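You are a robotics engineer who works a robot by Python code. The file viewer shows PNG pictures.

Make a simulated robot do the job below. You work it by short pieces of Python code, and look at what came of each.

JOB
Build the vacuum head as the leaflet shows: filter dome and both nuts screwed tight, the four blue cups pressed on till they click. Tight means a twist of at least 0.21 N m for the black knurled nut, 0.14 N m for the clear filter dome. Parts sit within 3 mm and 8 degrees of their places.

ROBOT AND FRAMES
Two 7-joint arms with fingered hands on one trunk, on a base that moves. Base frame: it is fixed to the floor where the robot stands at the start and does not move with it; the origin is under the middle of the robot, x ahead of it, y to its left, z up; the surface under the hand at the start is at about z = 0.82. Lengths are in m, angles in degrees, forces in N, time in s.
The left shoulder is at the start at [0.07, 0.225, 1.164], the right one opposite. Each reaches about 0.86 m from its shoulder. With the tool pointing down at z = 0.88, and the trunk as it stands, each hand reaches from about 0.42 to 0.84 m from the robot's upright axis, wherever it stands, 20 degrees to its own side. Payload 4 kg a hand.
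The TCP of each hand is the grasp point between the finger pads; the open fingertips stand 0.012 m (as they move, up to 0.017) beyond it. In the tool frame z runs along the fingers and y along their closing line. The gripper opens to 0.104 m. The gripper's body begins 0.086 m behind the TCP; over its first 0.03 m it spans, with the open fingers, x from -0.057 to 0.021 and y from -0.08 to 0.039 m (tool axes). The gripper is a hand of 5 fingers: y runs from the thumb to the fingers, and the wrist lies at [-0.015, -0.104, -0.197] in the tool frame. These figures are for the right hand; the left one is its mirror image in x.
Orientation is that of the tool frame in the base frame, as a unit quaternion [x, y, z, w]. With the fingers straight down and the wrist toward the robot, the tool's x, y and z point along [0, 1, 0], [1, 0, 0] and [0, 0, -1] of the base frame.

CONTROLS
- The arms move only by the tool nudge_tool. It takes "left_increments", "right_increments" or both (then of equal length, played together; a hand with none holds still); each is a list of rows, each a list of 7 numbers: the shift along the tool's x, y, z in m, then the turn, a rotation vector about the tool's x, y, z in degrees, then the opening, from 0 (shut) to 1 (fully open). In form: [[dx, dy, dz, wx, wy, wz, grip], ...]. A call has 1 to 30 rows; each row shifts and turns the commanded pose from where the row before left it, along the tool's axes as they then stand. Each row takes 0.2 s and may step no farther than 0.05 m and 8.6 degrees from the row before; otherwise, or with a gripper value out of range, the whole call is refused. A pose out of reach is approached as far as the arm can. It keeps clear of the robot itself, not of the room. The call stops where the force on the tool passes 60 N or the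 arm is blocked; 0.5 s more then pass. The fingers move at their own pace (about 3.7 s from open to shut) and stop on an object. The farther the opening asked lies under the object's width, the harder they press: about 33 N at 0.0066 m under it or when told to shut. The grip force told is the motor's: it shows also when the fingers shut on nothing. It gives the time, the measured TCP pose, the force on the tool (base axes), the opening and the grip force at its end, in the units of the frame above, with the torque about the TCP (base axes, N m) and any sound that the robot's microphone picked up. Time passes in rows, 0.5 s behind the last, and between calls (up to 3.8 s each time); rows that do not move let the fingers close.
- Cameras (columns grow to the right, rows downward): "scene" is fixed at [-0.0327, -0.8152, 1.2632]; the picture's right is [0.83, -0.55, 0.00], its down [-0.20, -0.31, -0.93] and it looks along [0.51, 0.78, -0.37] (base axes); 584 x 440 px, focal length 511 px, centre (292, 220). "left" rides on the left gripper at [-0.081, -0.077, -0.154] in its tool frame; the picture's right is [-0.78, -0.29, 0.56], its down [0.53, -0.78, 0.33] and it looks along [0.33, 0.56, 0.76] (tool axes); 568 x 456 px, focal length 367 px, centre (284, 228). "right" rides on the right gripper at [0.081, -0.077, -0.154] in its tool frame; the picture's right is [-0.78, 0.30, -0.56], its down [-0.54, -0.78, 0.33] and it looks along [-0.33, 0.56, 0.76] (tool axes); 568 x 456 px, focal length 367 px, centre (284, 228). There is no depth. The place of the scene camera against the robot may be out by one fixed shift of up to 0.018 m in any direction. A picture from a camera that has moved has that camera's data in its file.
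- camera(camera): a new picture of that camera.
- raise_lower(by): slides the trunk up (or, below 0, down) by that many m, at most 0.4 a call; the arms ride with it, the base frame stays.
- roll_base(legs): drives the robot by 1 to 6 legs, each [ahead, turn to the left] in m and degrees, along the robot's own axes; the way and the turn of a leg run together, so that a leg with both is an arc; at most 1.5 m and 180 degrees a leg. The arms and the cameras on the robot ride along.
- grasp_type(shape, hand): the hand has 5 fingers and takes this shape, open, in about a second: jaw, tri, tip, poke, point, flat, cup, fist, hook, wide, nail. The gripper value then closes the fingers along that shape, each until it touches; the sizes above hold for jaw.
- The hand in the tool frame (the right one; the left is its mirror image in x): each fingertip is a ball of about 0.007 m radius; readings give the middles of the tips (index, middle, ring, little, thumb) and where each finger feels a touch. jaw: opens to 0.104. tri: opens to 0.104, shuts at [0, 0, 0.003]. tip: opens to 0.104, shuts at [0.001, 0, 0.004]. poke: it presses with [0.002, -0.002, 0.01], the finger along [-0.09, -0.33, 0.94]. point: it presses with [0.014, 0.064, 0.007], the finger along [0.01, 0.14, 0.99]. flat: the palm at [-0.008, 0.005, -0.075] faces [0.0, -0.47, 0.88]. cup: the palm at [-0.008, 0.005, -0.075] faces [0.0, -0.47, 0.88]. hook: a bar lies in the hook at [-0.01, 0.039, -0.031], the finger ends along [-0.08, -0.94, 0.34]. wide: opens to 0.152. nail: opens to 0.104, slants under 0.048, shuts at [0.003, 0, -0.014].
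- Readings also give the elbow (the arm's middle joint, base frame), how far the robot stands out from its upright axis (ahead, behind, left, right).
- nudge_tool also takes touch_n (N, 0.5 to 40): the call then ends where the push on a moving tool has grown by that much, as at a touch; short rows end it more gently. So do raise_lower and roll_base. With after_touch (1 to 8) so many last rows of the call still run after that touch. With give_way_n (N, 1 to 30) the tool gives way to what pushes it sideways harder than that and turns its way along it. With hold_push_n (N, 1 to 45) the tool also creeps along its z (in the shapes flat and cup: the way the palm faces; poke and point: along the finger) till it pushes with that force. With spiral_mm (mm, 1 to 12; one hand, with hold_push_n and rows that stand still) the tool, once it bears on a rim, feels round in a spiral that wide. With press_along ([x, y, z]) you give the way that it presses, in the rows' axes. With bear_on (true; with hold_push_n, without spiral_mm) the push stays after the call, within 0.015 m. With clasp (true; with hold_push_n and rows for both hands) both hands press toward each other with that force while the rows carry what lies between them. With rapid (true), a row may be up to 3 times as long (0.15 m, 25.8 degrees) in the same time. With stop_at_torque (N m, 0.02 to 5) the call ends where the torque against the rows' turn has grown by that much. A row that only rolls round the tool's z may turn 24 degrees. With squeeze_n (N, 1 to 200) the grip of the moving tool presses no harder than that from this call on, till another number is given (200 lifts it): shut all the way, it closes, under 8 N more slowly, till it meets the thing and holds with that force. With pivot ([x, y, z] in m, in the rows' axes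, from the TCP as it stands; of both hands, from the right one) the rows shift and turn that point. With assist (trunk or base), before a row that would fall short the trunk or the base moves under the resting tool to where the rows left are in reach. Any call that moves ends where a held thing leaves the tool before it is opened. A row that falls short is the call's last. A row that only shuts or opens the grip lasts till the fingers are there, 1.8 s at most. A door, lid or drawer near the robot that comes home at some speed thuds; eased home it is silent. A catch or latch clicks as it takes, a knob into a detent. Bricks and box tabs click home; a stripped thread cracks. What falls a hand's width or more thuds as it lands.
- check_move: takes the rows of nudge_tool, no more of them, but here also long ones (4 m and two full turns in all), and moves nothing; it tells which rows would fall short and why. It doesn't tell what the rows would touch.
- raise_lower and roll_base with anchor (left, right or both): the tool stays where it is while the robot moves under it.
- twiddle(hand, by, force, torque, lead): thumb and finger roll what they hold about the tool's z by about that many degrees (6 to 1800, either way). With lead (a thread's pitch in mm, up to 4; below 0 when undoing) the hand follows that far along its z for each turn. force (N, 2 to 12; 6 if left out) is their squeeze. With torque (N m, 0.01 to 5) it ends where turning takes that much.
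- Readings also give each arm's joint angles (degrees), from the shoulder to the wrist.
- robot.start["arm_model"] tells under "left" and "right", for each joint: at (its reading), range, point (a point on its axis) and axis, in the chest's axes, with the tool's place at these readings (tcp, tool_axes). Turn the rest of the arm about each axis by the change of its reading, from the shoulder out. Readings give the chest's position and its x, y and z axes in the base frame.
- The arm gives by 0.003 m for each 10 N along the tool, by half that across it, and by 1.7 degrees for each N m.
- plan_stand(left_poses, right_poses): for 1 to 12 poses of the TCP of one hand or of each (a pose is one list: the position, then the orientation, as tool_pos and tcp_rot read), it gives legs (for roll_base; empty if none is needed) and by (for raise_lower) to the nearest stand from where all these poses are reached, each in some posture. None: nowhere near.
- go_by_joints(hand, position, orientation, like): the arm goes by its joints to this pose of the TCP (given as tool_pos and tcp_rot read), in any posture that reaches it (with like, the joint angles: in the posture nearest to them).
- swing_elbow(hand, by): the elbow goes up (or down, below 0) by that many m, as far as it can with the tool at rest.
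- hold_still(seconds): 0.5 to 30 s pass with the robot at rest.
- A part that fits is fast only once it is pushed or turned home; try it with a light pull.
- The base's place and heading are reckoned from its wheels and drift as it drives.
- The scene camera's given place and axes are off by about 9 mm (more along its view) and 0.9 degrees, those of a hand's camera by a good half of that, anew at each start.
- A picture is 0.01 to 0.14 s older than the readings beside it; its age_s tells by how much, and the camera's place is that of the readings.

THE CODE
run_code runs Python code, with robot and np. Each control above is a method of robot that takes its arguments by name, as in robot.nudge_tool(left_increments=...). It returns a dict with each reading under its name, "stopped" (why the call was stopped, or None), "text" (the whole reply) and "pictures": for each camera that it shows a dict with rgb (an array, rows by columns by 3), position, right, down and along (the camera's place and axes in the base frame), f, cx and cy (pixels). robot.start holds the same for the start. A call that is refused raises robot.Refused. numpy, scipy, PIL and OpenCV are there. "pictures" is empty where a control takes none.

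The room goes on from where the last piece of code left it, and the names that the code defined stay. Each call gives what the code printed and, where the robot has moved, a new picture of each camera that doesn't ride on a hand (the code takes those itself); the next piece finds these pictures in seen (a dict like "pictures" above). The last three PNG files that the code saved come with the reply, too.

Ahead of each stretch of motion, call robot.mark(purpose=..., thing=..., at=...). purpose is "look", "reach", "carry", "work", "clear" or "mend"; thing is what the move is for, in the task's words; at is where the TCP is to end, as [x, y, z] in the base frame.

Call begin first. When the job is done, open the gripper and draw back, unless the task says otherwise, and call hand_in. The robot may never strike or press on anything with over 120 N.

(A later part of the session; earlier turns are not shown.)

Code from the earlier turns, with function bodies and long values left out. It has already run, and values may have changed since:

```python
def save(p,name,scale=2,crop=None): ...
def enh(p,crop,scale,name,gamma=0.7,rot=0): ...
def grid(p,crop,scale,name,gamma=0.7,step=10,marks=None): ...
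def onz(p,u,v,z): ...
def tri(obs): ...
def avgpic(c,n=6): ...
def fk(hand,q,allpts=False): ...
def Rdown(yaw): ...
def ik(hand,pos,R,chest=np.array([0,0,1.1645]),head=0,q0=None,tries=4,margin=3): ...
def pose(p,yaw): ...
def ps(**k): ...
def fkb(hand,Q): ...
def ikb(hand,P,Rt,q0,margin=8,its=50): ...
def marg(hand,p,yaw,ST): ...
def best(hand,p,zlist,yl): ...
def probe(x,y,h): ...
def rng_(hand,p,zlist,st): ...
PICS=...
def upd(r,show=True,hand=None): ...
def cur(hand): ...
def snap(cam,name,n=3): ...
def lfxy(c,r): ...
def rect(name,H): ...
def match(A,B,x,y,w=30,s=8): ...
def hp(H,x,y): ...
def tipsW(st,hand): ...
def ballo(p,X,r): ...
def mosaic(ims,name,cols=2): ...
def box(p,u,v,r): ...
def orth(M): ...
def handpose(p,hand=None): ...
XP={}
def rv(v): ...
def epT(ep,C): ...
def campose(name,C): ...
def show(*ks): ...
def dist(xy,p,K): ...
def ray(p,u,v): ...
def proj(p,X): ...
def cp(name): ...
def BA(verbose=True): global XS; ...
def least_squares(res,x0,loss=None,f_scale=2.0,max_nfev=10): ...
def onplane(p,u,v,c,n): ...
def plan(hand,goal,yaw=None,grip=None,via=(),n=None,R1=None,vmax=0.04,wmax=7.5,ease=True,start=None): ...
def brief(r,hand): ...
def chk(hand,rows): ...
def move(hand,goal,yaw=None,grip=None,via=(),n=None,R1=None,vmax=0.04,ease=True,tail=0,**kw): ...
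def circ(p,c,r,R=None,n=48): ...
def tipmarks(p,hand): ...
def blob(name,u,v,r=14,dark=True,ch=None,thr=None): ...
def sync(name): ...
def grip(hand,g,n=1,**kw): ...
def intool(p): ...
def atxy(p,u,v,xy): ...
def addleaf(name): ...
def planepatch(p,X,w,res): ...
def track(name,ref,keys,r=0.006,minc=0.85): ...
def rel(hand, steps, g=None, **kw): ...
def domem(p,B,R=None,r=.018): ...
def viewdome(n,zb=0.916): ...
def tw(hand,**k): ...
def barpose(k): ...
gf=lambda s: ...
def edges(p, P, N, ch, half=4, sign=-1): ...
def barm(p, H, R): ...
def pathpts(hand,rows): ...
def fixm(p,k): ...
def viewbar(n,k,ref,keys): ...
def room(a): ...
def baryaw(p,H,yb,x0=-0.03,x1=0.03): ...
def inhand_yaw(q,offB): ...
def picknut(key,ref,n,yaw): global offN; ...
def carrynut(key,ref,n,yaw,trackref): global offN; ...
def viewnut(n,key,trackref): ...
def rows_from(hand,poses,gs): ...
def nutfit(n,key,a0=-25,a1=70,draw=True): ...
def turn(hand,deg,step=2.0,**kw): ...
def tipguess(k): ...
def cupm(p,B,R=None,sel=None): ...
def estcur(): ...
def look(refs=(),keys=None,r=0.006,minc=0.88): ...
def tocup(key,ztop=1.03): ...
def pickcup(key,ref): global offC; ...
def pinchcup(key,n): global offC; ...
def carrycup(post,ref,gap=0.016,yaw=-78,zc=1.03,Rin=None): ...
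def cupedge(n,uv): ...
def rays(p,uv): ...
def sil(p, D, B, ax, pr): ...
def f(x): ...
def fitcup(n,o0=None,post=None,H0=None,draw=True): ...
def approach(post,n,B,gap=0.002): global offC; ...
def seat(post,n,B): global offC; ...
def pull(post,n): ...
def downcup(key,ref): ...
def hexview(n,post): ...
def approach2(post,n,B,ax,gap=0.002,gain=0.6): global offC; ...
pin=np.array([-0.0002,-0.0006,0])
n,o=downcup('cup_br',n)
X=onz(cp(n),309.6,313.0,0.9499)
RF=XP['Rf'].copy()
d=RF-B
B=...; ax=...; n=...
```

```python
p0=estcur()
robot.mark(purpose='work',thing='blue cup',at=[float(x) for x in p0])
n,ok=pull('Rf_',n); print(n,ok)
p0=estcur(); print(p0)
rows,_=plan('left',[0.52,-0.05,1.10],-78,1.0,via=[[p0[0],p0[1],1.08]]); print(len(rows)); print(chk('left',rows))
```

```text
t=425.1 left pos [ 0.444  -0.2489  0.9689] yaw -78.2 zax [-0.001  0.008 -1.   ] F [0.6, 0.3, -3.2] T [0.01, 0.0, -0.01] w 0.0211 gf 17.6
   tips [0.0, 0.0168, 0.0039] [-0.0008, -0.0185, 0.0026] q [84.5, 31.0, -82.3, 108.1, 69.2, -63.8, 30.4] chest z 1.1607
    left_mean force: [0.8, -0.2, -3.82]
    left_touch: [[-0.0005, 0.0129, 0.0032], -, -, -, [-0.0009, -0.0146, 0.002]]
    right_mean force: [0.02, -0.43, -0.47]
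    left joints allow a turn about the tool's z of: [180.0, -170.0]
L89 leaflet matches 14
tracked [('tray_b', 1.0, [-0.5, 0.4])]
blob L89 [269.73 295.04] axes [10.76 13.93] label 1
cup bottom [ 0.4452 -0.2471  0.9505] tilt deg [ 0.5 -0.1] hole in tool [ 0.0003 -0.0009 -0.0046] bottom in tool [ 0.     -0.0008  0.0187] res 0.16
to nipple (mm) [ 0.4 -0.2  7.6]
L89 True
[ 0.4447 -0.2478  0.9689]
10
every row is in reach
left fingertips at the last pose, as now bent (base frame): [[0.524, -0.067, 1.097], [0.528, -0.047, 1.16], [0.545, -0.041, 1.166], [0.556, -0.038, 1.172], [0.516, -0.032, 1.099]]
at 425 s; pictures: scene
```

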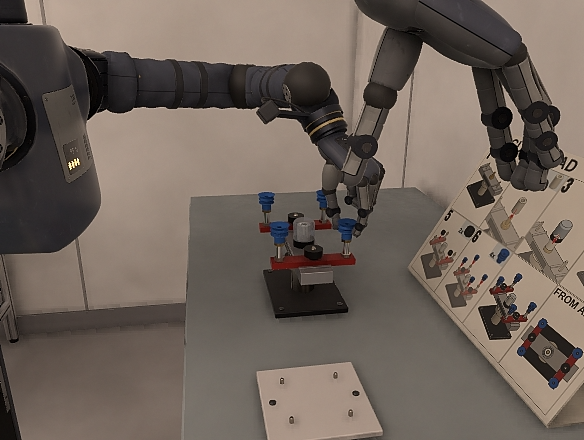

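```python
robot.mark(purpose='clear',thing='blue cup',at=[0.52,-0.05,1.10])
r=grip('left',0.44)
p0=estcur()
r=move('left',[0.52,-0.05,1.10],-78,lambda s: 0.44 if s<0.12 else 1.0,via=[[p0[0],p0[1],1.08]])
print(r['text'][:1500])
snap('scene','Sf'); grid(PICS['Sf'],(245,180,375,325),7,'a.png')
snap('left','Lf'); save(PICS['Lf'],'b.png') if 'save' in globals() else None
```

```text
t=426.6 left pos [ 0.4451 -0.2505  0.9704] yaw -78.1 zax [-0.001  0.008 -1.   ] F [0.5, 0.3, -0.4] T [0.01, -0.03, 0.02] w 0.0459 gf 0.1
   tips [-0.0006, 0.0303, 0.0043] [0.0, -0.0307, 0.0022] q [84.6, 31.0, -82.2, 108.1, 69.3, -63.9, 30.5] chest z 1.1608
    left_mean force: [0.11, -0.07, -1.31]
    right_mean force: [0.07, -0.04, -0.06]
    left joints allow a turn about the tool's z of: [180.0, -170.0]
t=429.1 left pos [ 0.5197 -0.048   1.0985] yaw -78.3 zax [-0.001 -0.008 -1.   ] F [0.3, -0.2, 1.0] T [0.04, 0.02, 0.0] w 0.1036 gf 0.1
   tips [0.0004, 0.0575, 0.0016] [0.0003, -0.0598, 0.0021] q [91.6, 63.5, -66.4, 114.1, 99.3, -75.0, 3.4] chest z 1.1611
    left joints allow a turn about the tool's z of: [160.0, -180.0]
   off goal (mm) [-0.3  2.  -1.5]
time_s: 429.1
left_tool_pos: [0.5197, -0.048, 1.0985]
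left_tcp_rot: [0.995, 0.102, -0.001, 0.004]
left_force: [0.3, -0.2, 1.0]
left_wrist_torque: [0.04, 0.02, 0.0]
left_width: 0.1036
left_grasp_force: 0.1
left_shape: tip
left_fingertips: [[0.0004, 0.0575, 0.0016], [0.0093, -0.0029, -0.0479], [0.0255, -0.0063, -0.0551], [0.0359, -0.0077, -0.0623], [0.0003, -0.0598, 0.0021]]
left_joint angles: [91.6, 63.5, -66.4, 114.1, 99.3, -75.0, 3.4]
left_elbow: [0.4514, 0.3356, 1.1738]
right_tool_pos: [0.2445, -0.5672, 1.1578]
right_tcp_rot: [0.861, 0.509, 0.001, -0.001]
right_force: [0.0, -0.3, -0.4]
right_wrist_torque: [-0.03, -0.03, 0.03]
right_width: 0.1038
right_grasp_force: 0.0
right_shape: jaw
right_fingertips: [[0.0064, 0.0579, 0.0029], [-0.0105, 0.0587, 0.0036], [-0.0282, 0.0588, 0.0002], [-0.0431, 0.0578, -0.0195], [-0.0004, -0.0589, 0.0025]]
right_joint angles: [-2.7, 117.7, 19.1, 109.1, 104.1, -61.5, 29.5]
right_elbow: [-0.1652, -0.4965, 1.3208]
left joints allow a turn about the tool's z of: [160.0, -180.0]
trunk travel left (down, up): [-0.657, 0.283]
robot x, y, heading: [0.0004, 0.0014, -28.8]
stands out: [0.562, 0.27, 0.587, 0.592]
chest position: [0.0013, 0.0015, 1.1611]
chest axes: [[0.8763, -0.4818, 0.0], [0.4818, 0.8763, -0.0002], [0.0001, 0.0001, 1.0]]
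at 429 s; pictures: scene, a.png, b.png
```

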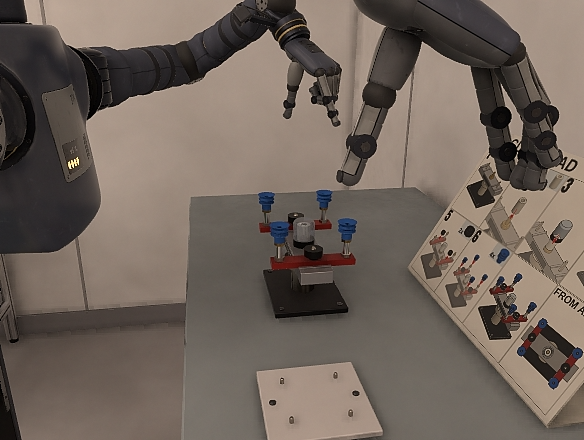

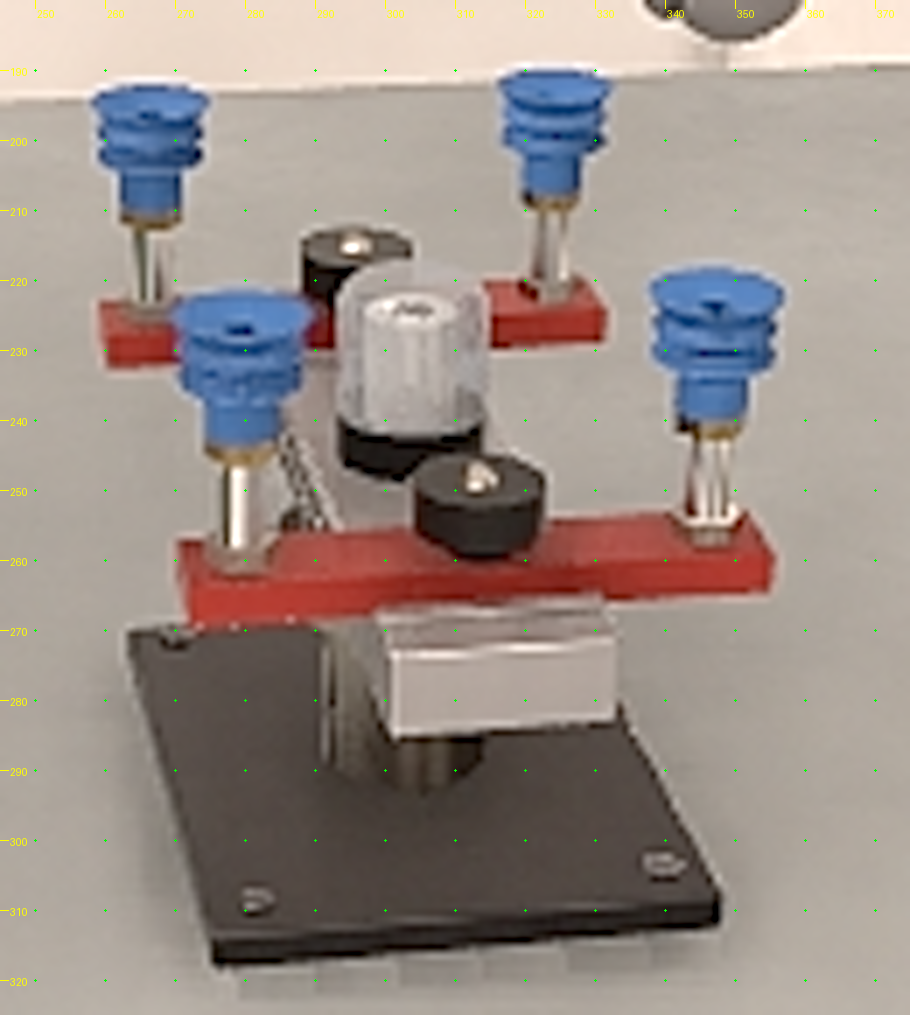

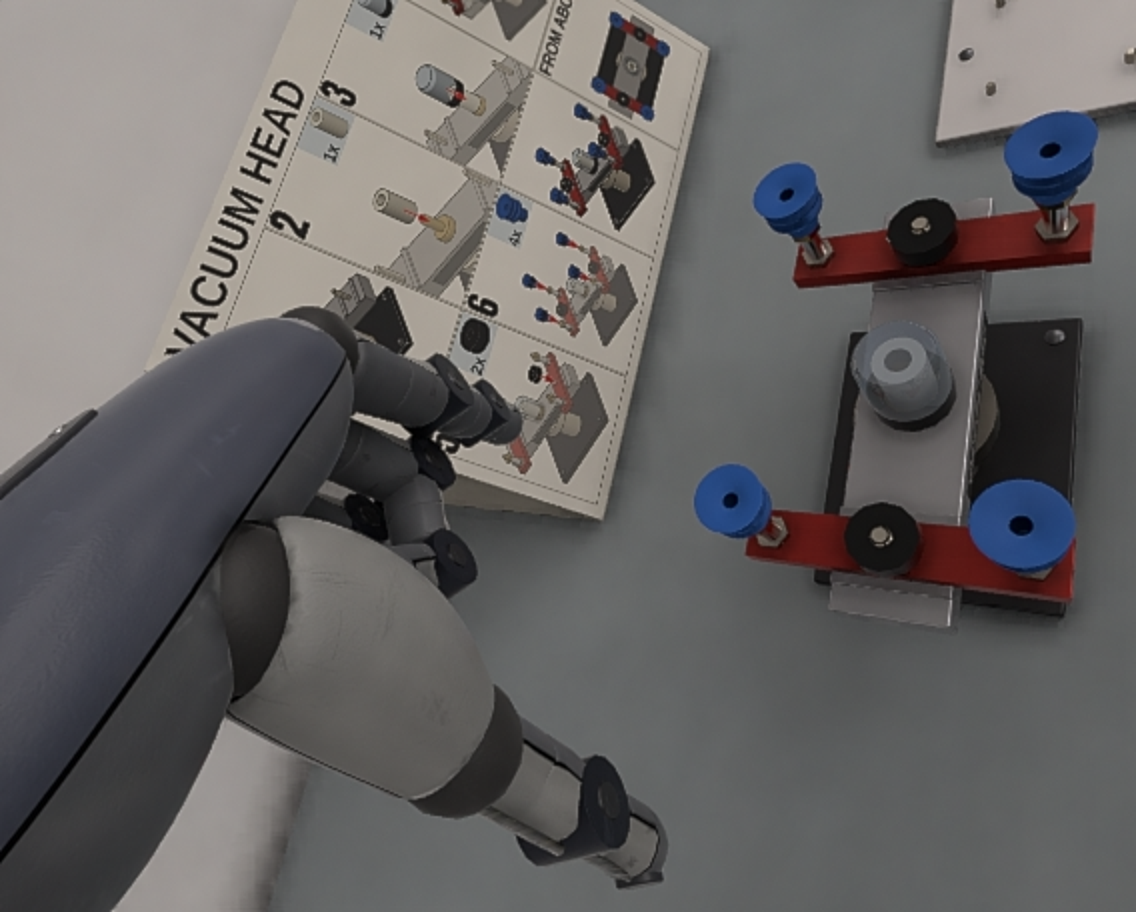

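Request:
hand_in()

```text
Handed in.
```

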